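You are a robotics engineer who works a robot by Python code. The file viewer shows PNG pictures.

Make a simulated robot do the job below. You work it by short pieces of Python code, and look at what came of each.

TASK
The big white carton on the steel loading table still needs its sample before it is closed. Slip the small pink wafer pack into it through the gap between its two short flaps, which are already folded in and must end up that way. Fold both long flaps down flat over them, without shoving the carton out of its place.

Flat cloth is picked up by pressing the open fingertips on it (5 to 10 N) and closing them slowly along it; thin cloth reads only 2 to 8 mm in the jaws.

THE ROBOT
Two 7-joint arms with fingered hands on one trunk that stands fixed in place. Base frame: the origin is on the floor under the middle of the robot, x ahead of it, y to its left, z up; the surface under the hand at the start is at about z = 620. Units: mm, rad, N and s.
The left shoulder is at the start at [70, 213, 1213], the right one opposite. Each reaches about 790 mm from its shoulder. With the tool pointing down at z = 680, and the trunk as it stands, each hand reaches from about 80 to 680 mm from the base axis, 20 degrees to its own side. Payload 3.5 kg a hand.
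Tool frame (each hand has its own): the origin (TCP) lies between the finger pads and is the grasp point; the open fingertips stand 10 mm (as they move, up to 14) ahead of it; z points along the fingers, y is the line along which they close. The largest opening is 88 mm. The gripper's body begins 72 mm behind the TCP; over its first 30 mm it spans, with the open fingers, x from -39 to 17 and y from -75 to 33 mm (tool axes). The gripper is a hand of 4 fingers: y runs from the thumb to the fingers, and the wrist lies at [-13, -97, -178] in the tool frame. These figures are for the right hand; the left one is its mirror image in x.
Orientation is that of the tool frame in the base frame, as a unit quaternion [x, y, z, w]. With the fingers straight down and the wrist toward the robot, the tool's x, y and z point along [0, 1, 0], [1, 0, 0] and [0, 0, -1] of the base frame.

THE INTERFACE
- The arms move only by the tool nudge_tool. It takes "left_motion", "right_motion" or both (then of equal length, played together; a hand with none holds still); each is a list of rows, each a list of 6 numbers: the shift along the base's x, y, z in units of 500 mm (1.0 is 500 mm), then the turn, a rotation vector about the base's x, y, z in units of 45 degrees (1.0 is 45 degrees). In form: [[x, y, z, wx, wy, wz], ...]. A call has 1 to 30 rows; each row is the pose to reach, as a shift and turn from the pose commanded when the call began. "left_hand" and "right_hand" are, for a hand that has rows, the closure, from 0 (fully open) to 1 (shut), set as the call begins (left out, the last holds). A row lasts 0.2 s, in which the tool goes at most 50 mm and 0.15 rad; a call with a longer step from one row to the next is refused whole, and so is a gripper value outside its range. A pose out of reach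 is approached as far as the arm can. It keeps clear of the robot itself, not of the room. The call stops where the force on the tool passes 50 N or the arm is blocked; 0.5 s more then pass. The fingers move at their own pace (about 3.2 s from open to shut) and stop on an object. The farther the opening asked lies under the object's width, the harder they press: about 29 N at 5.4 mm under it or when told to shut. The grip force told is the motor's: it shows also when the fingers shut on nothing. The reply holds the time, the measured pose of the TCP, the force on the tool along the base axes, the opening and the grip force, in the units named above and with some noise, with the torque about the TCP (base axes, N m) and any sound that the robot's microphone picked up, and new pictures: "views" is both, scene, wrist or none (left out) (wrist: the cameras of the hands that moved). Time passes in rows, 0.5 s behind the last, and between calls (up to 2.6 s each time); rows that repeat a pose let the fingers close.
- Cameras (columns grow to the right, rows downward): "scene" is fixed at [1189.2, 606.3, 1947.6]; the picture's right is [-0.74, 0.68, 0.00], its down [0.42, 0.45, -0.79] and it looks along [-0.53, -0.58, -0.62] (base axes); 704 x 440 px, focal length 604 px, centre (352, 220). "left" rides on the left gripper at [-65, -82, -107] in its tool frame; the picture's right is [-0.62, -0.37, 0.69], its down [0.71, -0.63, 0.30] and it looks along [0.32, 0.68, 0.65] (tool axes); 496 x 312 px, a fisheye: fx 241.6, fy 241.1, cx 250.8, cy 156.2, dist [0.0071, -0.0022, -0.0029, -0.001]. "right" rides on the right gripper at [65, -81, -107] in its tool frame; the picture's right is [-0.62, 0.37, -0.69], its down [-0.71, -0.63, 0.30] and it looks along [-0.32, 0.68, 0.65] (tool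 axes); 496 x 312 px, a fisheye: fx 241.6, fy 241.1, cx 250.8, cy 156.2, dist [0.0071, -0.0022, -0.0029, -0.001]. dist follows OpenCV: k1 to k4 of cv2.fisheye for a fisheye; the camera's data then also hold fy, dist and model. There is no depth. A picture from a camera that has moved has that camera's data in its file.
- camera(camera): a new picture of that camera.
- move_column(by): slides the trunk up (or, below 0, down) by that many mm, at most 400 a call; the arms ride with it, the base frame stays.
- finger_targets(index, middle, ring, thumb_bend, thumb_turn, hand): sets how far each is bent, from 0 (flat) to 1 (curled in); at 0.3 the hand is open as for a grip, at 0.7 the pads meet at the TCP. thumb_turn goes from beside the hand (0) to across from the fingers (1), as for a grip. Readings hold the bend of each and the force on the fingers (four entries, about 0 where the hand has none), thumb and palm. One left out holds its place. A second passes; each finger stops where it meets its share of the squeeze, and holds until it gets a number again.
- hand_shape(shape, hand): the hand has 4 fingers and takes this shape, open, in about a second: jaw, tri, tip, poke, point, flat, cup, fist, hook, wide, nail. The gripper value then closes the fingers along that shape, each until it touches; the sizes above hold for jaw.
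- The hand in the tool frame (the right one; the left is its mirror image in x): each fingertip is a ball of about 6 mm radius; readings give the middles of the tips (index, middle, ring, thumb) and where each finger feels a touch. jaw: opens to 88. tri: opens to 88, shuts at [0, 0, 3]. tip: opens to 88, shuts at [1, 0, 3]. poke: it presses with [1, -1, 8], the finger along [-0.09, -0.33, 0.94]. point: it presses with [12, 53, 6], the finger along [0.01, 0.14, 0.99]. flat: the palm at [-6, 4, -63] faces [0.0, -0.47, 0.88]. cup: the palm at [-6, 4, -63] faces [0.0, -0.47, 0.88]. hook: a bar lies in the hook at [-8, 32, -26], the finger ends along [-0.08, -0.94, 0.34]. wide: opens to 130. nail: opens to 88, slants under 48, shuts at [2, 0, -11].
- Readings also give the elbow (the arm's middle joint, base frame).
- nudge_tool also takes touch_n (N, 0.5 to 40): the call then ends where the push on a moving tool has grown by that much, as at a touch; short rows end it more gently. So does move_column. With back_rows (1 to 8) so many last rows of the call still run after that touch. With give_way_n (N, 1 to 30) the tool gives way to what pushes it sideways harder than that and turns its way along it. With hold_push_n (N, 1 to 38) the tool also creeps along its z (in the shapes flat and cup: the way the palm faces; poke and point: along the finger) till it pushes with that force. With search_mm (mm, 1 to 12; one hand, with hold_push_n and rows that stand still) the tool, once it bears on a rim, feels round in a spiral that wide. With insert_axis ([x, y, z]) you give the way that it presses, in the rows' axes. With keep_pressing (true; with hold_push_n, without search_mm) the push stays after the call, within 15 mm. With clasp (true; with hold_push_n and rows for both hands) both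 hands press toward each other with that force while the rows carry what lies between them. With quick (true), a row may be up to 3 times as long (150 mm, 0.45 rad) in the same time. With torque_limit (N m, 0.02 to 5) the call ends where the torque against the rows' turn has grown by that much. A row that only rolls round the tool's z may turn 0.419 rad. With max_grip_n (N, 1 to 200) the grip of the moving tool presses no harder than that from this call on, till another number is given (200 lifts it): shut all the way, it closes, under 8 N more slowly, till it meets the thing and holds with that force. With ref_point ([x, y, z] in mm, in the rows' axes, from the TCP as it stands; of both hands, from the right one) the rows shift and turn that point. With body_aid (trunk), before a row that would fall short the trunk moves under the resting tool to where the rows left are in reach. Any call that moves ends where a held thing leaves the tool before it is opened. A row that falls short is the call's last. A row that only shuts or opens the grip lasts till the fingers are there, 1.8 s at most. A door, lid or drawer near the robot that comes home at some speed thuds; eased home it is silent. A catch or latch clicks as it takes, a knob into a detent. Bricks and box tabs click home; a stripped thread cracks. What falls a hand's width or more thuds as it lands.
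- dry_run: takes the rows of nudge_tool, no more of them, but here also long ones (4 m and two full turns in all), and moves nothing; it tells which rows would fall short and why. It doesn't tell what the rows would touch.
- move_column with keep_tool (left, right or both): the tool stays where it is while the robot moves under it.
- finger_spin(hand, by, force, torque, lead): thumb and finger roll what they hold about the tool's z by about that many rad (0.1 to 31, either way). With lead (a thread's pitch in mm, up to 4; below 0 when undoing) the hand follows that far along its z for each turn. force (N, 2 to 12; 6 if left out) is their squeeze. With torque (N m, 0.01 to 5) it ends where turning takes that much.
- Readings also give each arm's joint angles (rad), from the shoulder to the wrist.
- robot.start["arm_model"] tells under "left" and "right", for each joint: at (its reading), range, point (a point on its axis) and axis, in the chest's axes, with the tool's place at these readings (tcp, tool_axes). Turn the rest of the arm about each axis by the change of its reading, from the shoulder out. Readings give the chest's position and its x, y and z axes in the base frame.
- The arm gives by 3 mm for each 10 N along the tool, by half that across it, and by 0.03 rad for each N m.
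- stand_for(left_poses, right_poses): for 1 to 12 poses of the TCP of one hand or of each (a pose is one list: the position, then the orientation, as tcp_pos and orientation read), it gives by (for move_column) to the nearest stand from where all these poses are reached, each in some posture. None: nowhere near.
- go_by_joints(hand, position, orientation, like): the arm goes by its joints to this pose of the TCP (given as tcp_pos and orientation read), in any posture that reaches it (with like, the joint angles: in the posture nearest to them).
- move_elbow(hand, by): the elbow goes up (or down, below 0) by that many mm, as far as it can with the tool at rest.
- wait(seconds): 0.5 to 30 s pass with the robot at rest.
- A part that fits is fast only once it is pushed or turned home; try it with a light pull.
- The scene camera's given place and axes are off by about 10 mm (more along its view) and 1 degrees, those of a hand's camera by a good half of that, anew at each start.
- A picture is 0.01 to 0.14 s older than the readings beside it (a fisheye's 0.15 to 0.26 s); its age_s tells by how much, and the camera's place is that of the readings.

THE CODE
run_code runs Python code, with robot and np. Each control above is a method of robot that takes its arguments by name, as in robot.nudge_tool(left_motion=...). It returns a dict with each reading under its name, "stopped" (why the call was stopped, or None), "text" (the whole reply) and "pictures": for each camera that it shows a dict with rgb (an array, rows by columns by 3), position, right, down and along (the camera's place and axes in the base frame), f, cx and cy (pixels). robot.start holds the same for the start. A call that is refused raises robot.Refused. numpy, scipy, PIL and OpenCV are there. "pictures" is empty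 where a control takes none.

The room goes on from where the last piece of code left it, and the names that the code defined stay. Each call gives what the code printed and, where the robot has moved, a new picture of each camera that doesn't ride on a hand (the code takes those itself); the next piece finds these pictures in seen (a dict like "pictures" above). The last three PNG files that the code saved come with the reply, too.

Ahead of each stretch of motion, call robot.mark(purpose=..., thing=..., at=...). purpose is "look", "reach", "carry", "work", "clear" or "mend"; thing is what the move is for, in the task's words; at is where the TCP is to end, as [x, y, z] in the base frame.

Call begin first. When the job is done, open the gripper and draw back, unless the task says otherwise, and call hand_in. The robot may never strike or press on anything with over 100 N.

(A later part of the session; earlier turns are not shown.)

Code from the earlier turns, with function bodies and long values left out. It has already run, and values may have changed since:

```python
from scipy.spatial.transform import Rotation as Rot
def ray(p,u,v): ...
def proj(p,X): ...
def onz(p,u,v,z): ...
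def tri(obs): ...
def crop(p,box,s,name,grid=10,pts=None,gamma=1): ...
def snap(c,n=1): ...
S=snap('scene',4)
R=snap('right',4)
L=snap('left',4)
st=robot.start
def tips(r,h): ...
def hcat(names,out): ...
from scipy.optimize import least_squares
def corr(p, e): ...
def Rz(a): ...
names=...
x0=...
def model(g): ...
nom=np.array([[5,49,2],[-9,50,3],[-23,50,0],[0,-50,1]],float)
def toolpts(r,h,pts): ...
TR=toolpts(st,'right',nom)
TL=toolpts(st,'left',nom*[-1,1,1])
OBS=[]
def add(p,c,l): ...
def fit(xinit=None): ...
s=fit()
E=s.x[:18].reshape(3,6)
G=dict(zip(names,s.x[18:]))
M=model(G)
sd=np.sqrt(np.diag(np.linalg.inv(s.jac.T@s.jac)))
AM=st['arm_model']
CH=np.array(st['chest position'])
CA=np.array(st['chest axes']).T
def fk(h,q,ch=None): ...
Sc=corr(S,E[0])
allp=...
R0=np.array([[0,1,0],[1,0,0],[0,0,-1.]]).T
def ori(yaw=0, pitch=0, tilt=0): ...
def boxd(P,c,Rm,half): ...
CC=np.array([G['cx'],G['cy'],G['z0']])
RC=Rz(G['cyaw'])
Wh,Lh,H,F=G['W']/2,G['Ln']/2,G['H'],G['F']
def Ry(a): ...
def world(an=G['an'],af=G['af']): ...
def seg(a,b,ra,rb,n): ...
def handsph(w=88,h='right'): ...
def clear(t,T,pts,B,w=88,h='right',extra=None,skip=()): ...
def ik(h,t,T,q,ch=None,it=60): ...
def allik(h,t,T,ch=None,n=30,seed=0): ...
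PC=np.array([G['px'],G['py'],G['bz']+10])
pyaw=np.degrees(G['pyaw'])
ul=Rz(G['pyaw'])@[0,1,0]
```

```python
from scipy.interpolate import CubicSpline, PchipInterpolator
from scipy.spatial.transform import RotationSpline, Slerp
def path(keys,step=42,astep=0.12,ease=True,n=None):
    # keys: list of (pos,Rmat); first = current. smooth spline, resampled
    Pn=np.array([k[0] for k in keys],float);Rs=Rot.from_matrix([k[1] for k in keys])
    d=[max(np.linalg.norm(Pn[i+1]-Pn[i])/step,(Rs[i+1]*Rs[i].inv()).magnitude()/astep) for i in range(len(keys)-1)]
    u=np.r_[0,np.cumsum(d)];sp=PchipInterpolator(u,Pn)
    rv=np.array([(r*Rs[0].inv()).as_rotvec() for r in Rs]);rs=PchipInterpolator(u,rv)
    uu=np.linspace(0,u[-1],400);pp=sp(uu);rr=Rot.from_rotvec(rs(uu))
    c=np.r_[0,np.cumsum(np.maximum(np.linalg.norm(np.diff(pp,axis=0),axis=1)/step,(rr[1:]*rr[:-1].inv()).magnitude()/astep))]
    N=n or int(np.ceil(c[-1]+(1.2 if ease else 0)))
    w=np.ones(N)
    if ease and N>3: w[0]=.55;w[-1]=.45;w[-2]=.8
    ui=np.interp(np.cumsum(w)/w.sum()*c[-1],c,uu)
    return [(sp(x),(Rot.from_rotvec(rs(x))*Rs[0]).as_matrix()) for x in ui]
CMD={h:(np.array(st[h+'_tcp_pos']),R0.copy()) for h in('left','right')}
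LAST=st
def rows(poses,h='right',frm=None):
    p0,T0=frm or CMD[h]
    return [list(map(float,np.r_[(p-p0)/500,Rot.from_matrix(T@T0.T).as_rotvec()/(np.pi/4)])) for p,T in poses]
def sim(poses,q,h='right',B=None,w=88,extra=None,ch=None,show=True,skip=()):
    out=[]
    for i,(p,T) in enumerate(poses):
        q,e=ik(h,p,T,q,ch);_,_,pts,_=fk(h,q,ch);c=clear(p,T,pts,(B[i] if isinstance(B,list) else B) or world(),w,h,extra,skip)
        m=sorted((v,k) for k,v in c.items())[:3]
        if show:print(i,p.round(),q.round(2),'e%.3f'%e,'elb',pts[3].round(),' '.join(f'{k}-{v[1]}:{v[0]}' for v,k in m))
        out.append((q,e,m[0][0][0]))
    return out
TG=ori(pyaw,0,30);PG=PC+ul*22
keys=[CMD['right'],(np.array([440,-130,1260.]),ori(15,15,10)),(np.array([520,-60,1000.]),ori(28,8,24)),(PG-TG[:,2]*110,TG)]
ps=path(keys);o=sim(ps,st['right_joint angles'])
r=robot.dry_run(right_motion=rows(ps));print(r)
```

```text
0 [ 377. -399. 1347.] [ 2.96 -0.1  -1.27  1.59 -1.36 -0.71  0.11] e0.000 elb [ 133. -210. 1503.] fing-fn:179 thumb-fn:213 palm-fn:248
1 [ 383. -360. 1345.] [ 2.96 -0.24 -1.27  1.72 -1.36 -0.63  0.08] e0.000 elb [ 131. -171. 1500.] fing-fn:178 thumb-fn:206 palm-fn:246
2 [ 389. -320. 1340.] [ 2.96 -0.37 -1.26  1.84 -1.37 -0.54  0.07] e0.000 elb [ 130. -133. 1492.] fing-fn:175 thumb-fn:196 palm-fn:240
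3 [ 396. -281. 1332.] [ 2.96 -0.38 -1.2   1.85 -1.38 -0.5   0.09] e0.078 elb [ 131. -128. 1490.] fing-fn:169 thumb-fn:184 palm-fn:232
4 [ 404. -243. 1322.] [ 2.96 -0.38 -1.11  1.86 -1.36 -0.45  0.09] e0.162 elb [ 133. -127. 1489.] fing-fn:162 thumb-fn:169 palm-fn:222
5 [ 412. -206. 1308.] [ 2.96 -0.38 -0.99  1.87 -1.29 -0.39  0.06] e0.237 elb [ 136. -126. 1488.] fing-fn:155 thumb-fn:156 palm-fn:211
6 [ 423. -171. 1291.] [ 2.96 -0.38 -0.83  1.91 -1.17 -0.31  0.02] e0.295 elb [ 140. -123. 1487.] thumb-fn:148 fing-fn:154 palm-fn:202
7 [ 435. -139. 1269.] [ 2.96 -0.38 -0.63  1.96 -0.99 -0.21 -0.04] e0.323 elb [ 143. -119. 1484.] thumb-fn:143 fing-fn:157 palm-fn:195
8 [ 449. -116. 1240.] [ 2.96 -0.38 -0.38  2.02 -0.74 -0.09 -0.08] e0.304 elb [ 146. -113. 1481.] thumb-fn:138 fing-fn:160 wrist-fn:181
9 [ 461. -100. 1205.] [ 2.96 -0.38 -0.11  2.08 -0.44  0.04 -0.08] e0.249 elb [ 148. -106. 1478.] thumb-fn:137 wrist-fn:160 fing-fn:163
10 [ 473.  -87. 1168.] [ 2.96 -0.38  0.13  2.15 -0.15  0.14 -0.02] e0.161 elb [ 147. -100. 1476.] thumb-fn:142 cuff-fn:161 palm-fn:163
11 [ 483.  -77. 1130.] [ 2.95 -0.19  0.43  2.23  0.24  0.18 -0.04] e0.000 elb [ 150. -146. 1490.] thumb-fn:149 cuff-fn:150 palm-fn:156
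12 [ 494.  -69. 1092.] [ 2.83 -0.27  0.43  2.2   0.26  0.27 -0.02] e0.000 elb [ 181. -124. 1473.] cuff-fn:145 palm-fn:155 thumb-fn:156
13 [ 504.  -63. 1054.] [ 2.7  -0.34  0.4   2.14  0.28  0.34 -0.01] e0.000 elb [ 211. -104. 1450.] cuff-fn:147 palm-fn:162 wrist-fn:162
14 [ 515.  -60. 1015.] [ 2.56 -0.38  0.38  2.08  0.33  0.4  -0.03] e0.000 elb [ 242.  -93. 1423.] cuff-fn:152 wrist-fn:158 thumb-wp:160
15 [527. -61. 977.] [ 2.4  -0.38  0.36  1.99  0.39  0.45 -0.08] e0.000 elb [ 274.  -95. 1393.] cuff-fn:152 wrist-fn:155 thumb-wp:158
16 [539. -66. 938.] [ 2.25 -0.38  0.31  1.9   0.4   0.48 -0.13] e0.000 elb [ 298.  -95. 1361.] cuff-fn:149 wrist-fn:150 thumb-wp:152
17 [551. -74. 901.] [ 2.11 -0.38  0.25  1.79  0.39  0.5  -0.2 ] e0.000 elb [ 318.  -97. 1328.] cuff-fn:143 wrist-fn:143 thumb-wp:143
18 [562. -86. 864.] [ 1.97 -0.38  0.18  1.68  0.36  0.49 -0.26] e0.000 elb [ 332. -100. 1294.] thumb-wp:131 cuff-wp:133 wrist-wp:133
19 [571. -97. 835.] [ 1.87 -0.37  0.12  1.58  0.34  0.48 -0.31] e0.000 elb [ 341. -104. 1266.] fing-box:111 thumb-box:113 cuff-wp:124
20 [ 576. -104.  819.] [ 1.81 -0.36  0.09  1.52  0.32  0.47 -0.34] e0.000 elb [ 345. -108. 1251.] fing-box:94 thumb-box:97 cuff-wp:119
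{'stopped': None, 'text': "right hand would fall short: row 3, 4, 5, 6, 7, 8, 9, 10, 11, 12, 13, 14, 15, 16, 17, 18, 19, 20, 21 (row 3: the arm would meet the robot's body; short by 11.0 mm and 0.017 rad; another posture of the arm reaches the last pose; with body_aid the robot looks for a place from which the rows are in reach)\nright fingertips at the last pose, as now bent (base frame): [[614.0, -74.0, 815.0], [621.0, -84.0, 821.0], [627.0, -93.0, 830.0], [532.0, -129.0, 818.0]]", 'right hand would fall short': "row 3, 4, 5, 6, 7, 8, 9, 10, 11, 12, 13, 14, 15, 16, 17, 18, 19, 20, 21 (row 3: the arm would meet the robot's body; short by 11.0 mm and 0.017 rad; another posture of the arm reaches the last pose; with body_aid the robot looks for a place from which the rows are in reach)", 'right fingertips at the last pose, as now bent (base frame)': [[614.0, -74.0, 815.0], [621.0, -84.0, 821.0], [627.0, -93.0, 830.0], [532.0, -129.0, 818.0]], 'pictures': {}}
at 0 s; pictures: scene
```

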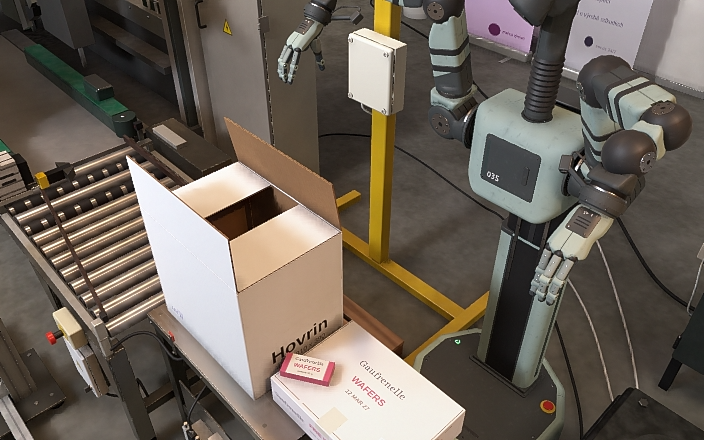

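```python
q0=np.array(st['right_joint angles'])
PRE=PG-TG[:,2]*110
cands={
'A':[CMD['right'],(np.array([520,-290,1275.]),ori(12,5,5)),(np.array([570,-130,1130.]),ori(25,5,15)),(np.array([570,-90,960.]),ori(30,2,25)),(PRE,TG)],
'B':[CMD['right'],(np.array([540,-250,1275.]),ori(20,15,0)),(np.array([580,-110,1120.]),ori(30,12,12)),(PRE,TG)],
}
for k,keys in cands.items():
    print(k);ps=path(keys);o=sim(ps,q0)
    r=robot.dry_run(right_motion=rows(ps));print(r['text'])
```

```text
A
0 [ 392. -410. 1343.] [ 2.92 -0.05 -1.24  1.52 -1.34 -0.71  0.12] e0.000 elb [ 143. -225. 1500.] fing-fn:174 thumb-fn:203 palm-fn:241
1 [ 424. -388. 1334.] [ 2.87 -0.09 -1.19  1.53 -1.31 -0.63  0.12] e0.000 elb [ 160. -212. 1495.] fing-fn:167 thumb-fn:178 palm-fn:229
2 [ 455. -364. 1321.] [ 2.82 -0.14 -1.14  1.55 -1.28 -0.55  0.12] e0.000 elb [ 176. -197. 1489.] thumb-fn:156 fing-fn:162 palm-fn:218
3 [ 483. -339. 1307.] [ 2.77 -0.19 -1.09  1.57 -1.25 -0.46  0.11] e0.000 elb [ 190. -181. 1482.] thumb-fn:135 fing-fn:160 palm-fn:207
4 [ 506. -312. 1289.] [ 2.72 -0.26 -1.05  1.6  -1.21 -0.38  0.1 ] e0.000 elb [ 203. -163. 1473.] thumb-fn:117 fing-fn:159 palm-fn:196
5 [ 524. -282. 1270.] [ 2.68 -0.33 -1.    1.64 -1.18 -0.3   0.09] e0.000 elb [ 212. -140. 1463.] thumb-fn:99 fing-fn:157 palm-fn:182
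6 [ 537. -250. 1248.] [ 2.69 -0.38 -0.88  1.7  -1.07 -0.26  0.05] e0.000 elb [ 209. -124. 1459.] thumb-fn:83 fing-fn:155 cuff-fn:166
7 [ 549. -219. 1226.] [ 2.76 -0.37 -0.64  1.76 -0.85 -0.25 -0.03] e0.000 elb [ 196. -123. 1465.] thumb-fn:73 fing-ff:137 cuff-fn:146
8 [ 558. -188. 1201.] [ 2.77 -0.38 -0.49  1.79 -0.71 -0.2  -0.06] e0.000 elb [ 196. -116. 1463.] thumb-fn:77 fing-ff:129 cuff-fn:130
9 [ 565. -160. 1174.] [ 2.76 -0.38 -0.34  1.82 -0.57 -0.14 -0.1 ] e0.000 elb [ 199. -112. 1460.] thumb-fn:94 cuff-fn:119 fing-ff:133
10 [ 570. -136. 1142.] [ 2.73 -0.38 -0.21  1.84 -0.43 -0.08 -0.14] e0.000 elb [ 207. -109. 1454.] cuff-fn:112 thumb-fn:115 palm-fn:130
11 [ 570. -120. 1105.] [ 2.67 -0.38 -0.1   1.87 -0.3   0.01 -0.17] e0.000 elb [ 220. -106. 1445.] cuff-fn:107 wrist-fn:120 palm-fn:129
12 [ 570. -107. 1067.] [ 2.6  -0.38 -0.01  1.87 -0.16  0.09 -0.2 ] e0.000 elb [ 237. -103. 1432.] cuff-fn:107 wrist-fn:112 thumb-wp:124
13 [ 570.  -98. 1028.] [ 2.5  -0.38  0.07  1.86 -0.03  0.17 -0.21] e0.000 elb [ 256. -101. 1415.] cuff-fn:112 wrist-fn:112 thumb-wp:122
14 [570. -91. 988.] [ 2.39 -0.38  0.12  1.84  0.09  0.25 -0.23] e0.000 elb [ 278. -100. 1392.] cuff-fn:120 wrist-fn:120 thumb-wp:126
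15 [570. -90. 948.] [ 2.26 -0.38  0.15  1.79  0.18  0.32 -0.24] e0.001 elb [ 298.  -99. 1364.] cuff-fn:125 wrist-fn:125 thumb-wp:127
16 [571. -91. 908.] [ 2.13 -0.38  0.15  1.73  0.25  0.38 -0.27] e0.000 elb [ 317. -100. 1332.] thumb-wp:125 cuff-fn:128 wrist-fn:128
17 [573. -95. 868.] [ 1.99 -0.38  0.12  1.65  0.29  0.43 -0.29] e0.000 elb [ 331. -100. 1297.] thumb-wp:121 cuff-wp:125 wrist-wp:126
18 [ 575. -100.  836.] [ 1.88 -0.38  0.09  1.57  0.31  0.45 -0.3 ] e0.000 elb [ 339. -101. 1267.] fing-box:112 thumb-box:115 cuff-wp:122
19 [ 576. -104.  819.] [ 1.81 -0.38  0.07  1.52  0.31  0.46 -0.31] e0.000 elb [ 343. -103. 1250.] fing-box:94 thumb-box:97 cuff-wp:119
right hand would fall short: row 7 (row 7: the arm would meet the robot's body; short by 27.0 mm and 0.035 rad; another posture of the arm reaches the last pose; with body_aid the robot looks for a place from which the rows are in reach)
right fingertips at the last pose, as now bent (base frame): [[614.0, -74.0, 815.0], [621.0, -84.0, 821.0], [627.0, -93.0, 830.0], [532.0, -129.0, 818.0]]
B
0 [ 392. -408. 1346.] [ 2.94 -0.04 -1.24  1.52 -1.35 -0.7   0.12] e0.000 elb [ 139. -228. 1501.] fing-fn:177 thumb-fn:204 palm-fn:244
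1 [ 424. -382. 1340.] [ 2.91 -0.07 -1.18  1.54 -1.34 -0.6   0.11] e0.000 elb [ 150. -219. 1498.] fing-fn:176 thumb-fn:182 palm-fn:236
2 [ 454. -356. 1332.] [ 2.87 -0.1  -1.12  1.57 -1.32 -0.49  0.09] e0.000 elb [ 163. -210. 1494.] thumb-fn:161 fing-fn:177 palm-fn:228
3 [ 483. -329. 1320.] [ 2.82 -0.13 -1.06  1.6  -1.29 -0.38  0.06] e0.000 elb [ 176. -199. 1489.] thumb-fn:142 fing-fn:177 palm-fn:220
4 [ 509. -300. 1305.] [ 2.78 -0.17 -1.    1.63 -1.27 -0.28  0.03] e0.000 elb [ 189. -186. 1483.] thumb-fn:125 fing-fn:178 cuff-fn:210
5 [ 530. -270. 1287.] [ 2.73 -0.22 -0.94  1.66 -1.24 -0.19  0.01] e0.000 elb [ 202. -172. 1475.] thumb-fn:111 fing-fn:178 cuff-fn:190
6 [ 545. -237. 1267.] [ 2.69 -0.28 -0.89  1.68 -1.22 -0.11 -0.  ] e0.000 elb [ 212. -154. 1466.] thumb-fn:98 fing-ff:165 cuff-fn:170
7 [ 556. -205. 1244.] [ 2.66 -0.36 -0.84  1.72 -1.18 -0.04 -0.01] e0.000 elb [ 220. -130. 1455.] thumb-fn:90 fing-ff:148 cuff-fn:150
8 [ 565. -174. 1218.] [ 2.69 -0.38 -0.67  1.77 -1.02 -0.02 -0.05] e0.000 elb [ 214. -120. 1455.] thumb-fn:94 cuff-fn:132 fing-ff:141
9 [ 572. -145. 1190.] [ 2.71 -0.38 -0.48  1.81 -0.83  0.01 -0.1 ] e0.000 elb [ 211. -116. 1455.] thumb-fn:110 cuff-fn:120 palm-fn:138
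10 [ 578. -121. 1157.] [ 2.69 -0.38 -0.32  1.84 -0.66  0.07 -0.15] e0.000 elb [ 215. -112. 1451.] cuff-fn:112 thumb-fn:126 wrist-fn:126
11 [ 580. -110. 1117.] [ 2.64 -0.38 -0.22  1.87 -0.52  0.15 -0.19] e0.000 elb [ 227. -109. 1442.] cuff-fn:99 wrist-fn:105 palm-fn:129
12 [ 580. -108. 1076.] [ 2.57 -0.38 -0.15  1.89 -0.41  0.24 -0.24] e0.000 elb [ 244. -108. 1429.] cuff-fn:84 wrist-fn:86 fore-fn:119
13 [ 580. -107. 1035.] [ 2.48 -0.38 -0.1   1.89 -0.3   0.32 -0.26] e0.000 elb [ 262. -106. 1411.] cuff-fn:78 wrist-fn:78 fore-fn:102
14 [ 580. -106.  994.] [ 2.37 -0.38 -0.05  1.87 -0.18  0.38 -0.27] e0.000 elb [ 282. -105. 1390.] cuff-fn:83 wrist-fn:83 fore-fn:93
15 [ 579. -105.  953.] [ 2.26 -0.38 -0.01  1.82 -0.05  0.42 -0.28] e0.001 elb [ 301. -103. 1364.] cuff-fn:92 wrist-fn:92 fore-fn:95
16 [ 578. -105.  911.] [ 2.13 -0.38  0.03  1.75  0.07  0.45 -0.28] e0.000 elb [ 318. -103. 1333.] cuff-fn:102 wrist-fn:102 fore-fn:107
17 [ 577. -104.  870.] [ 1.99 -0.38  0.05  1.67  0.18  0.47 -0.29] e0.001 elb [ 331. -102. 1299.] cuff-wp:109 wrist-wp:109 thumb-wp:111
18 [ 576. -104.  837.] [ 1.88 -0.38  0.06  1.58  0.26  0.47 -0.3 ] e0.000 elb [ 339. -102. 1268.] thumb-wp:112 fing-box:113 cuff-wp:115
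19 [ 576. -104.  819.] [ 1.81 -0.38  0.06  1.52  0.31  0.46 -0.31] e0.000 elb [ 342. -102. 1250.] fing-box:94 thumb-box:97 cuff-wp:119
every row is in reach
right fingertips at the last pose, as now bent (base frame): [[614.0, -74.0, 815.0], [621.0, -84.0, 821.0], [627.0, -93.0, 830.0], [532.0, -129.0, 818.0]]
at 0 s; pictures: scene
```

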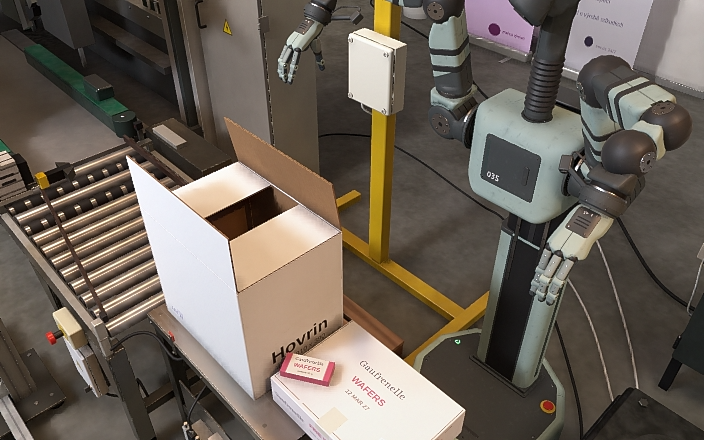

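```python
def packsph(PG,TG,PC=PC,yaw=None):
    Rp=Rz(G['pyaw'] if yaw is None else yaw)
    pts=[PC+Rp@[a,b,c] for a in(-30,0,30) for b in np.linspace(-62.5,62.5,9) for c in(-10,10)]
    return {'pack':np.c_[(np.array(pts)-PG)@TG,np.zeros(len(pts))]}
EX=packsph(PG,TG)
gapy=(M['gnp'][1]+M['gfm'][1])/2;print(gapy)
import itertools,time
t0=time.time()
W0=world();res=[]
for yaw,pitch,tilt in itertools.product((-60,-40,-20,0,20,40),(-20,0,15),(-30,-15,0,15)):
    T=ori(yaw,pitch,tilt);best=None
    for x in(600,640):
        for y in np.arange(-30,31,10)+gapy:
            zz=None
            for z in np.arange(1060,900,-15):
                c=clear(np.array([x,y,z]),T,None,W0,62,extra=EX,skip=('box','wp','wm'))
                if min(c.values())[0]<15:break
                zz=z
            if zz and(best is None or zz<best[2]):best=np.array([x,y,zz])
    if best is not None and best[2]<1000:
        q,e=ik('right',best,T,[2.2,0,-.5,1.4,-.5,0,0]);_,_,pts,_=fk('right',q);c=clear(best,T,pts,W0,62,extra=EX)
        low=(best+EX['pack'][:,:3]@T.T)[:,2].min()
        print(yaw,pitch,tilt,best.round(),'low',round(low),'e%.3f'%e,q.round(2),c['fore'],c['wrist'],c['upper'])
print(time.time()-t0)
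```

```text
-465.3103076814946
20 15 -30 [ 640. -455.  985.] low 902 e0.101 [ 1.35  0.71  1.19  0.11 -0.   -1.34 -1.09] (-47, 'fn') (-22, 'fn') (86, 'fn')
1.1130712032318115
at 0 s; pictures: none, as the robot has not moved
```

```python
t0=time.time()
for dz in(0,60):
 for yaw,pitch,tilt in itertools.product((-90,90),(0,-15),(-15,0,15)):
  for x in(560,610):
    T=ori(yaw,pitch,tilt);p=np.array([x,gapy,1015]);ch=CH+[0,0,dz]
    o=[]
    for q in allik('right',p,T,ch,n=12):
        _,_,pts,_=fk('right',q,ch);c=clear(p,T,pts,W0,62,extra=EX);o.append((min(c[k][0] for k in('fore','wrist','upper','cuff')),q,pts[3],c))
    o.sort(key=lambda a:-a[0])
    if o:print(dz,yaw,pitch,tilt,x,len(o),[a[0] for a in o],o[0][1].round(2),o[0][2].round(),[o[0][3][k][0] for k in('pack','fing','thumb','cam')])
print(time.time()-t0)
```

```text
0 -90 0 -15 560 8 [12, 12, 12, 12, 12, 12, 12, -43] [2.03 0.75 0.86 1.33 1.4  0.27 0.6 ] [ 285. -399. 1298.] [29, 13, 16, 109]
0 -90 0 -15 610 8 [51, 51, 48, 45, 43, 42, 36, -50] [ 2.01  0.48  0.53  1.04  1.16 -0.06  0.59] [ 323. -337. 1305.] [29, 12, 16, 59]
0 -90 0 0 560 7 [54, 54, 54, 54, 43, 42, 41] [ 1.96  0.49  0.66  0.94  1.43 -0.09  0.33] [ 327. -335. 1295.] [29, 15, 16, 77]
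0 -90 0 0 610 8 [41, 34, 19, 5, 5, 5, 4, -42] [ 1.92 -0.   -0.66  0.95  0.03 -0.89  1.34] [ 355. -230. 1292.] [29, 15, 16, 27]
0 -90 0 15 560 7 [39, 31, 23, -2, -4, -4, -5] [ 1.9  -0.03 -0.73  0.98 -0.01 -1.07  1.22] [ 357. -223. 1289.] [28, 14, 16, 50]
0 -90 -15 -15 560 7 [16, 16, 16, 16, 16, 16, 16] [1.9  0.89 1.2  1.17 1.44 0.2  0.36] [ 268. -426. 1270.] [25, 5, 21, 110]
0 -90 -15 -15 610 6 [61, 58, 55, 54, 52, 51] [ 1.9   0.64  0.95  0.8   1.28 -0.06  0.27] [ 313. -370. 1277.] [25, 5, 21, 60]
0 -90 -15 0 560 7 [54, 54, 54, 54, 54, 54, 54] [ 1.9   0.55  0.83  0.68  1.46 -0.23  0.05] [ 325. -350. 1279.] [24, 8, 21, 78]
0 -90 -15 0 610 7 [52, 49, 45, 16, 15, 15, 14] [ 1.94  0.2  -0.51  0.79 -0.07 -1.04  1.28] [ 346. -287. 1293.] [24, 8, 21, 28]
0 -90 -15 15 560 8 [51, 50, 47, 8, 8, 8, 5, -48] [ 1.94  0.17 -0.58  0.83 -0.08 -1.2   1.14] [ 347. -278. 1295.] [24, 7, 21, 50]
0 90 0 15 560 6 [23, 22, 21, -23, -24, -38] [ 1.8   0.72  0.57  0.44  0.65 -1.51 -2.83] [ 301. -397. 1242.] [29, 14, 16, -3]
0 90 -15 0 560 5 [19, 15, 7, 6, -20] [ 1.73  0.52  0.24  0.27  0.46 -1.63 -2.49] [ 331. -354. 1227.] [24, 8, 21, 17]
0 90 -15 15 560 9 [41, 41, 41, 41, 41, 41, 19, 16, -30] [ 2.    0.75  0.58  0.77  0.89 -1.08 -2.97] [ 287. -401. 1285.] [24, 7, 21, -6]
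0 90 -15 15 610 6 [13, 13, 13, 2, 2, -19] [ 1.69  0.54  0.42  0.21  0.34 -1.47 -2.52] [ 330. -356. 1218.] [24, 7, 20, 43]
60 -90 0 -15 560 7 [12, 12, 12, 12, 12, 12, -36] [1.91 0.74 0.81 1.31 1.27 0.3  0.65] [ 296. -395. 1331.] [29, 13, 16, 109]
60 -90 0 -15 610 6 [60, 59, 50, 47, 43, 42] [1.75 0.6  0.96 0.92 1.25 0.27 0.43] [ 326. -360. 1303.] [29, 12, 16, 59]
60 -90 0 0 560 7 [54, 54, 54, 54, 52, 47, -42] [ 1.83  0.5   0.69  0.92  1.35 -0.03  0.39] [ 335. -338. 1320.] [29, 15, 16, 77]
60 -90 0 0 610 7 [51, 50, 45, 22, 21, 21, -39] [ 1.8   0.05 -0.52  0.89  0.21 -0.83  1.26] [ 362. -242. 1316.] [29, 15, 16, 27]
60 -90 0 15 560 7 [47, 41, 11, 11, 10, 10, -43] [ 1.79  0.01 -0.61  0.92  0.17 -1.01  1.15] [ 363. -232. 1313.] [28, 14, 16, 50]
60 -90 -15 -15 560 6 [16, 16, 16, 16, 16, 16] [1.78 0.91 1.18 1.19 1.31 0.24 0.39] [ 271. -429. 1304.] [25, 5, 21, 110]
60 -90 -15 -15 610 6 [64, 64, 64, 64, 57, 57] [1.72 0.67 1.12 0.78 1.23 0.09 0.24] [ 316. -377. 1297.] [25, 5, 21, 60]
60 -90 -15 0 560 6 [54, 54, 54, 54, 54, 54] [1.71 0.6  1.1  0.64 1.44 0.01 0.03] [ 327. -360. 1297.] [24, 8, 21, 78]
60 -90 -15 0 610 7 [62, 54, 54, 32, 32, 31, 31] [ 1.82  0.23 -0.41  0.75  0.05 -0.96  1.22] [ 352. -292. 1318.] [24, 8, 21, 28]
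60 -90 -15 15 560 7 [61, 57, 56, 25, 24, 24, 22] [ 1.82  0.19 -0.49  0.79  0.04 -1.12  1.09] [ 354. -283. 1319.] [24, 7, 21, 50]
60 90 0 15 560 7 [28, 28, 28, 27, -12, -15, -33] [ 1.61  0.72  0.69  0.35  0.57 -1.47 -2.82] [ 305. -393. 1260.] [29, 14, 16, -3]
60 90 -15 0 560 5 [30, 28, 28, 20, 18] [ 1.59  0.53  0.33  0.22  0.35 -1.55 -2.42] [ 329. -355. 1249.] [24, 8, 21, 17]
60 90 -15 15 560 9 [41, 41, 41, 41, 41, 41, 29, 24, -19] [ 1.85  0.78  0.67  0.78  0.79 -0.99 -2.94] [ 289. -409. 1313.] [24, 7, 21, -6]
60 90 -15 15 610 6 [22, 22, 22, 22, 19, 19] [ 1.55  0.57  0.47  0.2   0.08 -1.39 -2.34] [ 325. -361. 1242.] [24, 7, 20, 43]
6.778286933898926
at 0 s; pictures: none, as the robot has not moved
```

```python
def status(r,h='right'):
    print('t',r.get('time'),'stopped',r['stopped'])
    for k in('tcp_pos','wrist_force','wrist_torque','grip_width','grasp_force','finger forces','joint angles','elbow'):print(' ',k,r.get(h+'_'+k))
    print('  chest',r.get('chest position'),{k:v for k,v in r.items() if not k.startswith(('left_','right_','chest','trunk')) and k not in('text','pictures','stopped','time')})
def go(poses,h='right',grip=None,**kw):
    global LAST
    a={h+'_motion':rows(poses,h)}
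    if grip is not None:a[h+'_hand']=grip
    r=robot.nudge_tool(**a,**kw);LAST=r
    if r['stopped']: CMD[h]=(np.array(r[h+'_tcp_pos']),Rot.from_quat(r[h+'_orientation']).as_matrix())
    else: CMD[h]=(np.array(poses[-1][0]),np.array(poses[-1][1]))
    status(r,h)
    print('  err',(np.array(r[h+'_tcp_pos'])-poses[-1][0]).round(1),(Rot.from_quat(r[h+'_orientation'])*Rot.from_matrix(poses[-1][1]).inv()).as_rotvec().round(3))
    return r
keys=[CMD['right'],(np.array([540,-250,1275.]),ori(20,15,0)),(np.array([580,-110,1120.]),ori(30,12,12)),(np.array([575,-98,930.]),ori(pyaw,3,26))]
ps=path(keys);o=sim(ps,q0,show=False);print(min(a[2] for a in o))
d=robot.dry_run(right_motion=rows(ps));print(d['text'])
if d['text'].startswith('every'):
    robot.mark(purpose='reach',thing='small pink wafer pack',at=list(map(float,PG)))
    r=go(ps)
    R1=snap('right',2);r1=r
    crop(corr(R1,E[1]),(0,0,496,312),3,'a.png',grid=20,pts=[M[k] for k in('pfpt','pnpt','pfmt','pnmt','bfm','bfp')])
```

```text
87
right hand would fall short: row 9 (row 9: the arm would meet the robot's body; short by 43.0 mm and 0.052 rad; another posture of the arm reaches the last pose; with body_aid the robot looks for a place from which the rows are in reach)
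right fingertips at the last pose, as now bent (base frame): [[613.0, -67.0, 929.0], [620.0, -78.0, 934.0], [626.0, -88.0, 943.0], [531.0, -123.0, 927.0]]
at 0 s; pictures: scene
```

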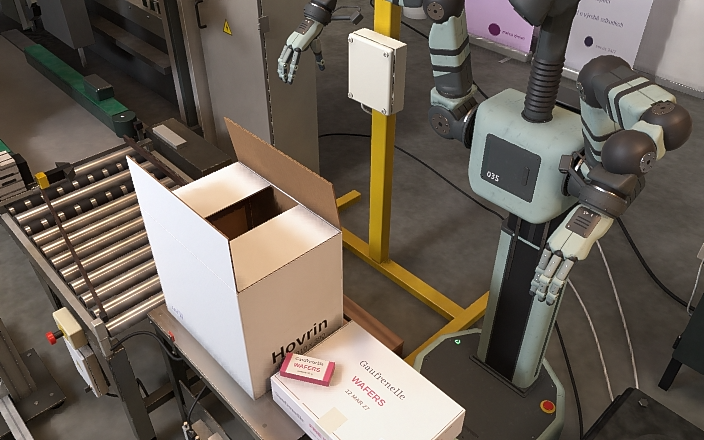

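```python
cands={
'C':[CMD['right'],(np.array([570,-270,1275.]),ori(20,18,0)),(np.array([615,-120,1120.]),ori(28,15,14)),(np.array([580,-100,930.]),ori(pyaw,3,26))],
'D':[CMD['right'],(np.array([590,-270,1275.]),ori(15,20,5)),(np.array([620,-130,1125.]),ori(25,15,18)),(np.array([580,-102,930.]),ori(pyaw,3,27))],
}
for k,keys in cands.items():
    print(k);ps=path(keys);o=sim(ps,q0)
    for stp in(42,38,33):
        r=robot.dry_run(right_motion=rows(path(keys,step=stp)));print(r['text'].split('\n')[0])
```

```text
C
0 [ 394. -411. 1346.] [ 2.94 -0.03 -1.23  1.5  -1.35 -0.7   0.13] e0.000 elb [ 140. -232. 1500.] fing-fn:177 thumb-fn:203 palm-fn:244
1 [ 429. -392. 1341.] [ 2.9  -0.03 -1.17  1.5  -1.33 -0.6   0.11] e0.000 elb [ 152. -230. 1497.] fing-fn:178 thumb-fn:180 palm-fn:237
2 [ 464. -371. 1333.] [ 2.85 -0.04 -1.11  1.51 -1.3  -0.49  0.09] e0.000 elb [ 167. -227. 1493.] thumb-fn:159 fing-fn:182 palm-fn:231
3 [ 496. -349. 1323.] [ 2.8  -0.06 -1.04  1.52 -1.28 -0.38  0.06] e0.000 elb [ 182. -222. 1487.] thumb-fn:143 fing-fn:187 palm-fn:225
4 [ 526. -324. 1309.] [ 2.75 -0.08 -0.99  1.53 -1.25 -0.27  0.03] e0.000 elb [ 198. -214. 1480.] thumb-fn:130 fing-fn:193 cuff-fn:211
5 [ 552. -298. 1293.] [ 2.7  -0.11 -0.93  1.54 -1.21 -0.18  0.01] e0.000 elb [ 213. -204. 1472.] thumb-fn:122 fing-ff:181 cuff-fn:193
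6 [ 571. -268. 1273.] [ 2.65 -0.16 -0.87  1.56 -1.18 -0.1  -0.  ] e0.000 elb [ 226. -189. 1464.] thumb-fn:115 fing-ff:154 cam-fn:172
7 [ 584. -236. 1252.] [ 2.61 -0.23 -0.83  1.6  -1.14 -0.03 -0.01] e0.000 elb [ 235. -166. 1455.] thumb-fn:109 fing-ff:129 cam-fn:153
8 [ 595. -204. 1228.] [ 2.58 -0.33 -0.79  1.64 -1.08  0.05 -0.  ] e0.000 elb [ 241. -138. 1443.] thumb-fn:109 fing-ff:113 cuff-fn:139
9 [ 603. -175. 1201.] [ 2.58 -0.38 -0.66  1.68 -0.94  0.08 -0.02] e0.000 elb [ 239. -120. 1438.] fing-ff:109 thumb-fn:119 cuff-fn:125
10 [ 610. -147. 1172.] [ 2.61 -0.38 -0.46  1.73 -0.73  0.1  -0.08] e0.000 elb [ 235. -116. 1439.] cuff-fn:115 fing-ff:117 wrist-fn:124
11 [ 614. -126. 1138.] [ 2.59 -0.38 -0.31  1.76 -0.54  0.15 -0.12] e0.000 elb [ 240. -111. 1434.] cuff-fn:106 wrist-fn:109 fing-ff:132
12 [ 614. -116. 1098.] [ 2.53 -0.38 -0.21  1.78 -0.41  0.22 -0.17] e0.000 elb [ 252. -109. 1423.] cuff-fn:92 wrist-fn:92 fore-fn:122
13 [ 610. -109. 1058.] [ 2.47 -0.38 -0.13  1.79 -0.28  0.28 -0.21] e0.000 elb [ 265. -107. 1410.] cuff-fn:85 wrist-fn:85 fore-fn:108
14 [ 604. -104. 1018.] [ 2.39 -0.38 -0.06  1.79 -0.16  0.32 -0.24] e0.000 elb [ 279. -105. 1393.] cuff-fn:89 wrist-fn:89 fore-fn:102
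15 [ 594. -101.  979.] [ 2.3  -0.38  0.01  1.78 -0.03  0.35 -0.26] e0.000 elb [ 293. -103. 1375.] cuff-fn:100 wrist-fn:100 fore-fn:104
16 [ 586. -100.  947.] [ 2.23 -0.38  0.05  1.77  0.06  0.37 -0.27] e0.001 elb [ 304. -102. 1358.] cuff-fn:108 wrist-fn:108 fore-fn:112
17 [ 580. -100.  930.] [ 2.19 -0.38  0.07  1.76  0.12  0.39 -0.28] e0.000 elb [ 310. -101. 1347.] cuff-fn:112 wrist-fn:112 thumb-wp:116
right hand would fall short: row 10 (row 10: the arm would meet the robot's body; short by 18.0 mm and 0.017 rad; another posture of the arm reaches the last pose; with body_aid the robot looks for a place from which the rows are in reach)
right hand would fall short: row 11 (row 11: the arm would meet the robot's body; short by 21.0 mm and 0.017 rad; another posture of the arm reaches the last pose; with body_aid the robot looks for a place from which the rows are in reach)
right hand would fall short: row 12 (row 12: the arm would meet the robot's body; short by 10.0 mm and 0.017 rad; another posture of the arm reaches the last pose; with body_aid the robot looks for a place from which the rows are in reach)
D
0 [ 395. -412. 1347.] [ 2.93 -0.04 -1.24  1.51 -1.34 -0.69  0.12] e0.000 elb [ 141. -228. 1500.] fing-fn:179 thumb-fn:203 palm-fn:245
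1 [ 432. -395. 1344.] [ 2.89 -0.07 -1.19  1.52 -1.3  -0.57  0.11] e0.000 elb [ 155. -220. 1497.] thumb-fn:181 fing-fn:182 palm-fn:240
2 [ 469. -377. 1337.] [ 2.84 -0.09 -1.13  1.54 -1.25 -0.45  0.1 ] e0.000 elb [ 170. -211. 1492.] thumb-fn:162 fing-fn:188 palm-fn:235
3 [ 504. -356. 1328.] [ 2.79 -0.13 -1.08  1.55 -1.21 -0.33  0.09] e0.000 elb [ 185. -201. 1486.] thumb-fn:147 fing-fn:196 palm-fn:231
4 [ 536. -334. 1316.] [ 2.74 -0.16 -1.02  1.56 -1.16 -0.22  0.07] e0.000 elb [ 201. -190. 1478.] thumb-fn:138 fing-fn:206 cuff-fn:216
5 [ 565. -308. 1300.] [ 2.68 -0.2  -0.97  1.57 -1.12 -0.11  0.07] e0.000 elb [ 215. -177. 1469.] thumb-fn:132 fing-ff:182 cam-fn:192
6 [ 586. -279. 1281.] [ 2.63 -0.26 -0.92  1.59 -1.08 -0.02  0.06] e0.000 elb [ 227. -160. 1459.] thumb-fn:129 fing-ff:155 cam-fn:170
7 [ 598. -246. 1258.] [ 2.6  -0.34 -0.88  1.63 -1.04  0.04  0.06] e0.000 elb [ 234. -137. 1448.] thumb-fn:122 fing-ff:130 cam-fn:153
8 [ 606. -214. 1233.] [ 2.62 -0.38 -0.73  1.68 -0.9   0.07  0.03] e0.000 elb [ 229. -121. 1446.] fing-ff:108 thumb-fn:119 cam-fn:141
9 [ 612. -184. 1205.] [ 2.66 -0.38 -0.52  1.73 -0.69  0.07 -0.03] e0.000 elb [ 223. -118. 1448.] fing-ff:99 thumb-fn:124 cuff-fn:128
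10 [ 617. -157. 1174.] [ 2.65 -0.38 -0.35  1.76 -0.52  0.11 -0.07] e0.000 elb [ 225. -113. 1445.] fing-ff:104 cuff-fn:118 wrist-fn:128
11 [ 620. -135. 1139.] [ 2.61 -0.38 -0.22  1.77 -0.36  0.15 -0.11] e0.000 elb [ 234. -109. 1437.] cuff-fn:110 wrist-fn:114 fing-ff:119
12 [ 619. -123. 1100.] [ 2.55 -0.38 -0.14  1.78 -0.25  0.21 -0.15] e0.000 elb [ 248. -107. 1425.] cuff-fn:99 wrist-fn:100 thumb-wp:123
13 [ 614. -115. 1059.] [ 2.47 -0.38 -0.07  1.79 -0.15  0.26 -0.19] e0.000 elb [ 263. -105. 1410.] cuff-fn:93 wrist-fn:93 thumb-wp:111
14 [ 606. -108. 1019.] [ 2.39 -0.38 -0.01  1.79 -0.05  0.31 -0.22] e0.000 elb [ 278. -103. 1394.] cuff-fn:96 wrist-fn:96 thumb-wp:110
15 [ 595. -104.  979.] [ 2.3  -0.38  0.04  1.78  0.04  0.35 -0.25] e0.000 elb [ 293. -102. 1374.] cuff-fn:104 wrist-fn:105 fore-fn:112
16 [ 586. -102.  948.] [ 2.23 -0.38  0.07  1.77  0.1   0.38 -0.27] e0.001 elb [ 304. -101. 1357.] cuff-fn:110 wrist-fn:110 thumb-wp:114
17 [ 580. -102.  930.] [ 2.18 -0.38  0.08  1.76  0.14  0.4  -0.28] e0.000 elb [ 310. -101. 1346.] cuff-fn:112 wrist-fn:113 thumb-wp:114
right hand would fall short: row 9 (row 9: the arm would meet the robot's body; short by 41.0 mm and 0.052 rad; another posture of the arm reaches the last pose; with body_aid the robot looks for a place from which the rows are in reach)
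right hand would fall short: row 9 (row 9: the arm would meet the robot's body; short by 13.0 mm and 0.017 rad; another posture of the arm reaches the last pose; with body_aid the robot looks for a place from which the rows are in reach)
right hand would fall short: row 11 (row 11: the arm would meet the robot's body; short by 29.0 mm and 0.035 rad; another posture of the arm reaches the last pose; with body_aid the robot looks for a place from which the rows are in reach)
at 0 s; pictures: scene
```

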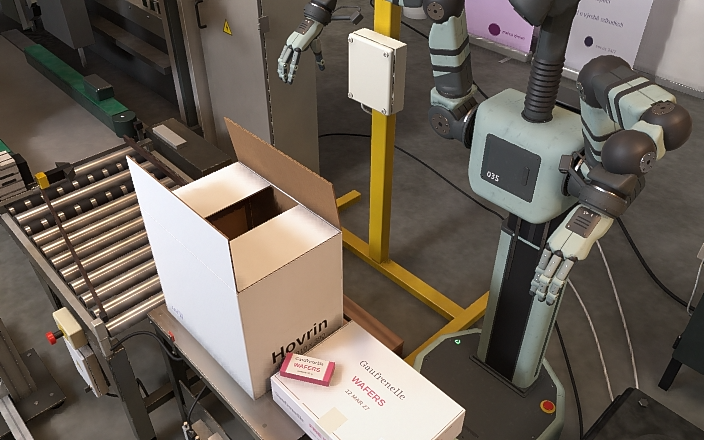

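```python
from scipy.optimize import minimize
def fastclear(t,T,pts,B,HS,keysB):
    v=np.vstack([np.c_[t+HS[:,:3]@T.T,HS[:,3]],seg(pts[4],pts[5],42,42,2),seg(pts[3],pts[4],54,45,7),seg(pts[2],pts[3],55,55,4)])
    return min((boxd(v[:,:3],*B[k])-v[:,3]).min() for k in keysB)
HS=np.vstack(list(handsph().values()))
def mk(x): return [CMD['right'],(x[0:3],ori(*x[3:6])),(x[6:9],ori(*x[9:12])),(x[12:15],ori(*x[15:18]))]
xs=np.array([540,-250,1275,20,15,0, 580,-120,1120,30,12,12, 590,-115,930,pyaw,3,24.])
def cost(x,full=False):
    keys=mk(x);ps=path(keys)+path([keys[-1],(PG,TG)]);q=q0;c=0;Q=[];C=[]
    for p,T in ps:
        q,e=ik('right',p,T,q,it=8);_,_,pts,_=fk('right',q);cl=fastclear(p,T,pts,W0,HS,('fn','ff','wp'));Q.append(q);C.append(cl);c+=e*50
    Q=np.array(Q)
    c+=(max(0,-0.24-Q[:,1].min())/.02)**2+(max(0,60-min(C))/5)**2+np.sum(((x-xs)/np.tile([40,40,40,14,14,14],3))**2)
    return (c,Q[:,1].min(),min(C)) if full else c
t0=time.time();rng=np.random.default_rng(0);x=xs.copy();fb=cost(x);sg=np.tile([12,12,12,5,5,5],3)
while time.time()-t0<40:
    y=x+rng.normal(size=18)*sg*(rng.random(18)<.3);f=cost(y)
    if f<fb:x,fb=y,f
print(x.round(),cost(x,True));xA=x
keys=mk(x);ps=path(keys);o=sim(ps+path([keys[-1],(PG,TG)]),q0)
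for stp in(42,38,33):
    r=robot.dry_run(right_motion=rows(path(keys,step=stp)));print(r['text'].split('\n')[0])
```

```text
[ 540. -250. 1275.   20.   15.    0.  580. -120. 1120.   30.   12.   12.  590. -115.  930.   32.    3.   24.] (np.float64(50.10000051082856), np.float64(-0.38143), np.float64(64.78257380418273))
0 [ 392. -407. 1346.] [ 2.94 -0.04 -1.24  1.52 -1.35 -0.7   0.13] e0.000 elb [ 139. -228. 1501.] fing-fn:177 thumb-fn:204 palm-fn:244
1 [ 424. -381. 1341.] [ 2.91 -0.07 -1.17  1.54 -1.34 -0.6   0.11] e0.000 elb [ 150. -219. 1498.] fing-fn:177 thumb-fn:182 palm-fn:237
2 [ 455. -355. 1332.] [ 2.87 -0.1  -1.12  1.57 -1.32 -0.49  0.09] e0.000 elb [ 163. -209. 1494.] thumb-fn:161 fing-fn:177 palm-fn:229
3 [ 483. -327. 1320.] [ 2.82 -0.14 -1.06  1.61 -1.29 -0.38  0.06] e0.000 elb [ 176. -197. 1489.] thumb-fn:142 fing-fn:178 palm-fn:220
4 [ 509. -298. 1305.] [ 2.78 -0.18 -1.    1.63 -1.27 -0.28  0.03] e0.000 elb [ 189. -185. 1483.] thumb-fn:125 fing-fn:178 cuff-fn:210
5 [ 531. -268. 1286.] [ 2.73 -0.22 -0.94  1.66 -1.24 -0.18  0.01] e0.000 elb [ 202. -171. 1475.] thumb-fn:110 fing-fn:178 cuff-fn:189
6 [ 546. -236. 1265.] [ 2.69 -0.28 -0.89  1.68 -1.22 -0.11 -0.  ] e0.000 elb [ 213. -153. 1466.] thumb-fn:97 fing-ff:164 cuff-fn:169
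7 [ 556. -204. 1241.] [ 2.65 -0.36 -0.84  1.72 -1.18 -0.03 -0.02] e0.000 elb [ 220. -129. 1454.] thumb-fn:88 fing-ff:147 cuff-fn:147
8 [ 564. -174. 1213.] [ 2.69 -0.38 -0.65  1.78 -1.01 -0.01 -0.07] e0.000 elb [ 214. -120. 1455.] thumb-fn:92 cuff-fn:128 fing-ff:140
9 [ 571. -147. 1182.] [ 2.7  -0.38 -0.47  1.83 -0.82  0.03 -0.13] e0.000 elb [ 212. -116. 1454.] thumb-fn:106 cuff-fn:113 palm-fn:132
10 [ 577. -126. 1147.] [ 2.68 -0.38 -0.33  1.86 -0.66  0.1  -0.17] e0.000 elb [ 219. -112. 1449.] cuff-fn:102 wrist-fn:116 thumb-fn:120
11 [ 581. -119. 1106.] [ 2.61 -0.38 -0.25  1.88 -0.53  0.18 -0.22] e0.000 elb [ 234. -110. 1437.] cuff-fn:87 wrist-fn:92 palm-fn:120
12 [ 585. -117. 1065.] [ 2.52 -0.38 -0.19  1.87 -0.42  0.25 -0.26] e0.000 elb [ 253. -108. 1421.] cuff-fn:75 wrist-fn:75 fore-fn:107
13 [ 587. -116. 1023.] [ 2.43 -0.38 -0.13  1.85 -0.3   0.3  -0.28] e0.000 elb [ 273. -107. 1402.] cuff-fn:70 wrist-fn:71 fore-fn:90
14 [ 589. -115.  982.] [ 2.32 -0.38 -0.09  1.81 -0.18  0.34 -0.29] e0.000 elb [ 292. -106. 1378.] cuff-fn:79 wrist-fn:79 fore-fn:84
15 [ 590. -115.  949.] [ 2.22 -0.38 -0.05  1.76 -0.08  0.36 -0.29] e0.001 elb [ 306. -105. 1357.] fore-fn:88 wrist-fn:88 cuff-fn:89
16 [ 590. -115.  930.] [ 2.17 -0.38 -0.04  1.73 -0.02  0.37 -0.29] e0.000 elb [ 313. -104. 1343.] cuff-fn:94 fore-fn:94 wrist-fn:94
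17 [ 591. -118.  910.] [ 2.1  -0.38 -0.05  1.7  -0.    0.39 -0.29] e0.000 elb [ 321. -105. 1328.] fore-fn:93 cuff-wp:93 wrist-fn:94
18 [ 594. -125.  875.] [ 1.99 -0.38 -0.07  1.62  0.04  0.42 -0.29] e0.000 elb [ 333. -106. 1297.] cuff-wp:86 wrist-wp:88 thumb-wp:91
19 [ 597. -131.  839.] [ 1.86 -0.37 -0.1   1.53  0.07  0.44 -0.3 ] e0.000 elb [ 343. -109. 1265.] cuff-wp:81 wrist-wp:82 thumb-wp:85
20 [ 599. -137.  804.] [ 1.74 -0.36 -0.13  1.43  0.1   0.45 -0.3 ] e0.000 elb [ 349. -113. 1231.] cuff-wp:79 thumb-wp:79 wrist-wp:79
21 [ 602. -143.  768.] [ 1.61 -0.34 -0.15  1.3   0.13  0.44 -0.32] e0.000 elb [ 351. -119. 1194.] fing-box:44 thumb-box:46 cuff-wp:76
22 [ 604. -148.  740.] [ 1.5  -0.32 -0.17  1.17  0.15  0.42 -0.33] e0.000 elb [ 349. -125. 1164.] fing-box:15 thumb-box:18 cam-box:69
23 [ 605. -151.  723.] [ 1.43 -0.31 -0.19  1.1   0.17  0.41 -0.35] e0.000 elb [ 346. -129. 1146.] fing-box:-1 thumb-box:2 cam-box:52
right hand would fall short: row 9 (row 9: the arm would meet the robot's body; short by 32.0 mm and 0.035 rad; another posture of the arm reaches the last pose; with body_aid the robot looks for a place from which the rows are in reach)
right hand would fall short: row 9 (row 9: the arm would meet the robot's body; short by 13.0 mm and 0.017 rad; another posture of the arm reaches the last pose; with body_aid the robot looks for a place from which the rows are in reach)
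right hand would fall short: row 13 (row 13: the arm would meet the robot's body; short by 31.0 mm and 0.035 rad; another posture of the arm reaches the last pose; with body_aid the robot looks for a place from which the rows are in reach)
at 0 s; pictures: scene
```

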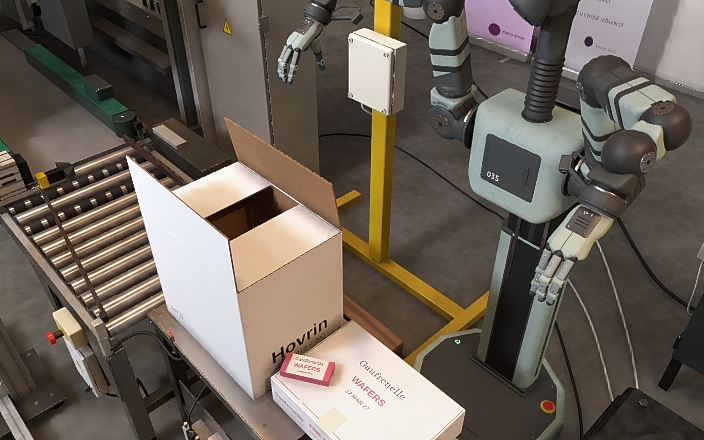

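```python
import copy
AM=copy.deepcopy(st['arm_model']);AM['right']['range'][1][0]=-1.5
t0=time.time();rng=np.random.default_rng(1);x=xs.copy();fb=cost(x);print(cost(x,True))
while time.time()-t0<45:
    y=x+rng.normal(size=18)*sg*(rng.random(18)<.3);f=cost(y)
    if f<fb:x,fb=y,f
print(x.round(),cost(x,True));xA=x
AM=copy.deepcopy(st['arm_model'])
keys=mk(x);ps=path(keys);o=sim(ps+path([keys[-1],(PG,TG)]),q0)
for stp in(42,38,33):
    r=robot.dry_run(right_motion=rows(path(keys,step=stp)));print(r['text'].split('\n')[0])
```

```text
(np.float64(798.2170868866666), np.float64(-0.8050205853868381), np.float64(64.78257380418273))
[ 580. -309. 1270.   51.   32.  -23.  557. -110. 1121.   27.   25.    6.  595.  -93.  935.   46.   -2.   18.] (np.float64(15.88426649206744), np.float64(-0.2400762850568693), np.float64(62.18640382399765))
0 [ 383. -421. 1348.] [ 2.96  0.04 -1.22  1.44 -1.38 -0.77  0.15] e0.000 elb [ 133. -252. 1500.] fing-fn:178 thumb-fn:211 palm-fn:246
1 [ 399. -420. 1347.] [ 2.96  0.17 -1.12  1.32 -1.43 -0.8   0.21] e0.000 elb [ 134. -289. 1492.] fing-fn:176 thumb-fn:201 palm-fn:241
2 [ 416. -419. 1346.] [ 2.96  0.32 -0.97  1.19 -1.45 -0.86  0.27] e0.001 elb [ 136. -328. 1478.] fing-fn:177 thumb-fn:191 palm-fn:237
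3 [ 434. -416. 1344.] [ 2.93  0.48 -0.77  1.05 -1.45 -0.97  0.33] e0.000 elb [ 143. -368. 1455.] fing-fn:179 thumb-fn:180 palm-fn:234
4 [ 453. -412. 1342.] [ 2.85  0.66 -0.47  0.89 -1.43 -1.14  0.39] e0.000 elb [ 159. -405. 1421.] thumb-fn:170 fing-fn:182 palm-fn:231
5 [ 472. -407. 1338.] [ 2.73  0.81 -0.09  0.8  -1.29 -1.35  0.32] e0.000 elb [ 177. -428. 1387.] thumb-fn:160 fing-fn:187 palm-fn:229
6 [ 493. -400. 1333.] [ 2.59  0.88  0.22  0.75 -1.07 -1.48  0.13] e0.000 elb [ 195. -437. 1362.] thumb-fn:151 fing-fn:192 fore-fn:216
7 [ 514. -390. 1326.] [ 2.42  0.91  0.51  0.69 -0.85 -1.55 -0.08] e0.000 elb [ 217. -436. 1341.] thumb-fn:144 fore-fn:190 wrist-fn:195
8 [ 537. -376. 1317.] [ 2.23  0.88  0.77  0.6  -0.65 -1.62 -0.29] e0.000 elb [ 243. -428. 1322.] thumb-fn:138 fore-fn:164 wrist-fn:174
9 [ 561. -354. 1302.] [ 2.07  0.82  0.98  0.5  -0.5  -1.66 -0.48] e0.000 elb [ 271. -412. 1303.] thumb-fn:135 fore-fn:136 wrist-fn:152
10 [ 578. -324. 1281.] [ 1.99  0.81  1.04  0.56 -0.55 -1.57 -0.52] e0.001 elb [ 280. -409. 1289.] fore-fn:109 wrist-fn:125 thumb-fn:130
11 [ 579. -291. 1259.] [ 2.09  0.85  0.75  0.83 -0.8  -1.28 -0.4 ] e0.000 elb [ 262. -421. 1299.] fore-fn:94 wrist-fn:101 thumb-fn:116
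12 [ 576. -256. 1241.] [ 2.41  0.75  0.19  1.17 -0.91 -0.85 -0.43] e0.000 elb [ 238. -411. 1356.] fore-fn:102 thumb-fn:102 wrist-fn:105
13 [ 572. -225. 1224.] [ 2.58  0.62 -0.03  1.46 -0.84 -0.56 -0.54] e0.000 elb [ 222. -385. 1400.] thumb-fn:89 cam-fn:108 cuff-fn:113
14 [ 568. -197. 1208.] [ 2.67  0.5  -0.1   1.67 -0.74 -0.33 -0.61] e0.000 elb [ 213. -357. 1429.] thumb-fn:83 cam-fn:93 cuff-fn:96
15 [ 565. -171. 1191.] [ 2.72  0.39 -0.1   1.84 -0.65 -0.11 -0.63] e0.001 elb [ 208. -327. 1449.] cuff-fn:78 thumb-fn:81 cam-fn:89
16 [ 562. -146. 1171.] [ 2.73  0.27 -0.07  1.97 -0.55  0.1  -0.61] e0.000 elb [ 209. -294. 1462.] cuff-fn:65 wrist-fn:82 thumb-fn:88
17 [ 559. -123. 1148.] [ 2.72  0.14  0.    2.06 -0.42  0.3  -0.53] e0.000 elb [ 215. -254. 1468.] cuff-fn:62 wrist-fn:74 palm-fn:90
18 [ 558. -108. 1112.] [ 2.67  0.02  0.06  2.1  -0.31  0.47 -0.46] e0.000 elb [ 231. -216. 1462.] cuff-fn:63 wrist-fn:69 palm-fn:94
19 [ 562. -102. 1072.] [ 2.57 -0.06  0.08  2.06 -0.24  0.51 -0.46] e0.000 elb [ 254. -192. 1444.] cuff-fn:62 wrist-fn:64 fore-fn:95
20 [ 569.  -98. 1035.] [ 2.47 -0.12  0.08  1.98 -0.21  0.45 -0.48] e0.000 elb [ 275. -176. 1423.] cuff-fn:63 wrist-fn:63 fore-fn:80
21 [ 577.  -95. 1002.] [ 2.37 -0.15  0.07  1.87 -0.21  0.37 -0.53] e0.000 elb [ 294. -166. 1402.] wrist-fn:65 cuff-fn:69 fore-fn:69
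22 [585. -94. 971.] [ 2.27 -0.18  0.04  1.76 -0.21  0.26 -0.58] e0.000 elb [ 310. -159. 1378.] fore-fn:63 wrist-fn:66 cuff-fn:78
23 [592. -93. 947.] [ 2.2  -0.2   0.02  1.66 -0.22  0.18 -0.62] e0.000 elb [ 322. -155. 1358.] fore-fn:62 wrist-fn:65 cuff-fn:88
24 [595. -93. 935.] [ 2.15 -0.2   0.01  1.59 -0.23  0.12 -0.65] e0.000 elb [ 328. -153. 1347.] fore-fn:64 wrist-fn:67 cuff-fn:94
25 [596. -99. 915.] [ 2.1  -0.21  0.    1.58 -0.19  0.18 -0.64] e0.000 elb [ 334. -150. 1333.] fore-fn:62 wrist-fn:68 cuff-fn:94
26 [ 598. -109.  878.] [ 1.99 -0.23 -0.01  1.54 -0.13  0.26 -0.61] e0.000 elb [ 344. -147. 1305.] fore-fn:64 wrist-fn:72 cuff-wp:83
27 [ 599. -119.  842.] [ 1.88 -0.24 -0.02  1.48 -0.06  0.33 -0.58] e0.000 elb [ 352. -145. 1273.] fore-fn:66 cuff-wp:75 wrist-wp:75
28 [ 601. -128.  805.] [ 1.76 -0.24 -0.03  1.4   0.02  0.39 -0.55] e0.000 elb [ 357. -144. 1238.] fore-fn:68 cuff-wp:74 wrist-wp:74
29 [ 603. -138.  769.] [ 1.63 -0.24 -0.04  1.29  0.1   0.42 -0.52] e0.000 elb [ 358. -144. 1201.] fing-box:44 thumb-box:48 fore-fn:69
30 [ 604. -146.  740.] [ 1.51 -0.23 -0.04  1.17  0.16  0.43 -0.5 ] e0.000 elb [ 355. -146. 1168.] fing-box:15 thumb-box:19 fore-fn:69
31 [ 605. -151.  723.] [ 1.44 -0.23 -0.04  1.09  0.19  0.43 -0.49] e0.000 elb [ 352. -148. 1148.] fing-box:-1 thumb-box:2 cam-box:52
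every row is in reach
every row is in reach
every row is in reach
at 0 s; pictures: scene
```

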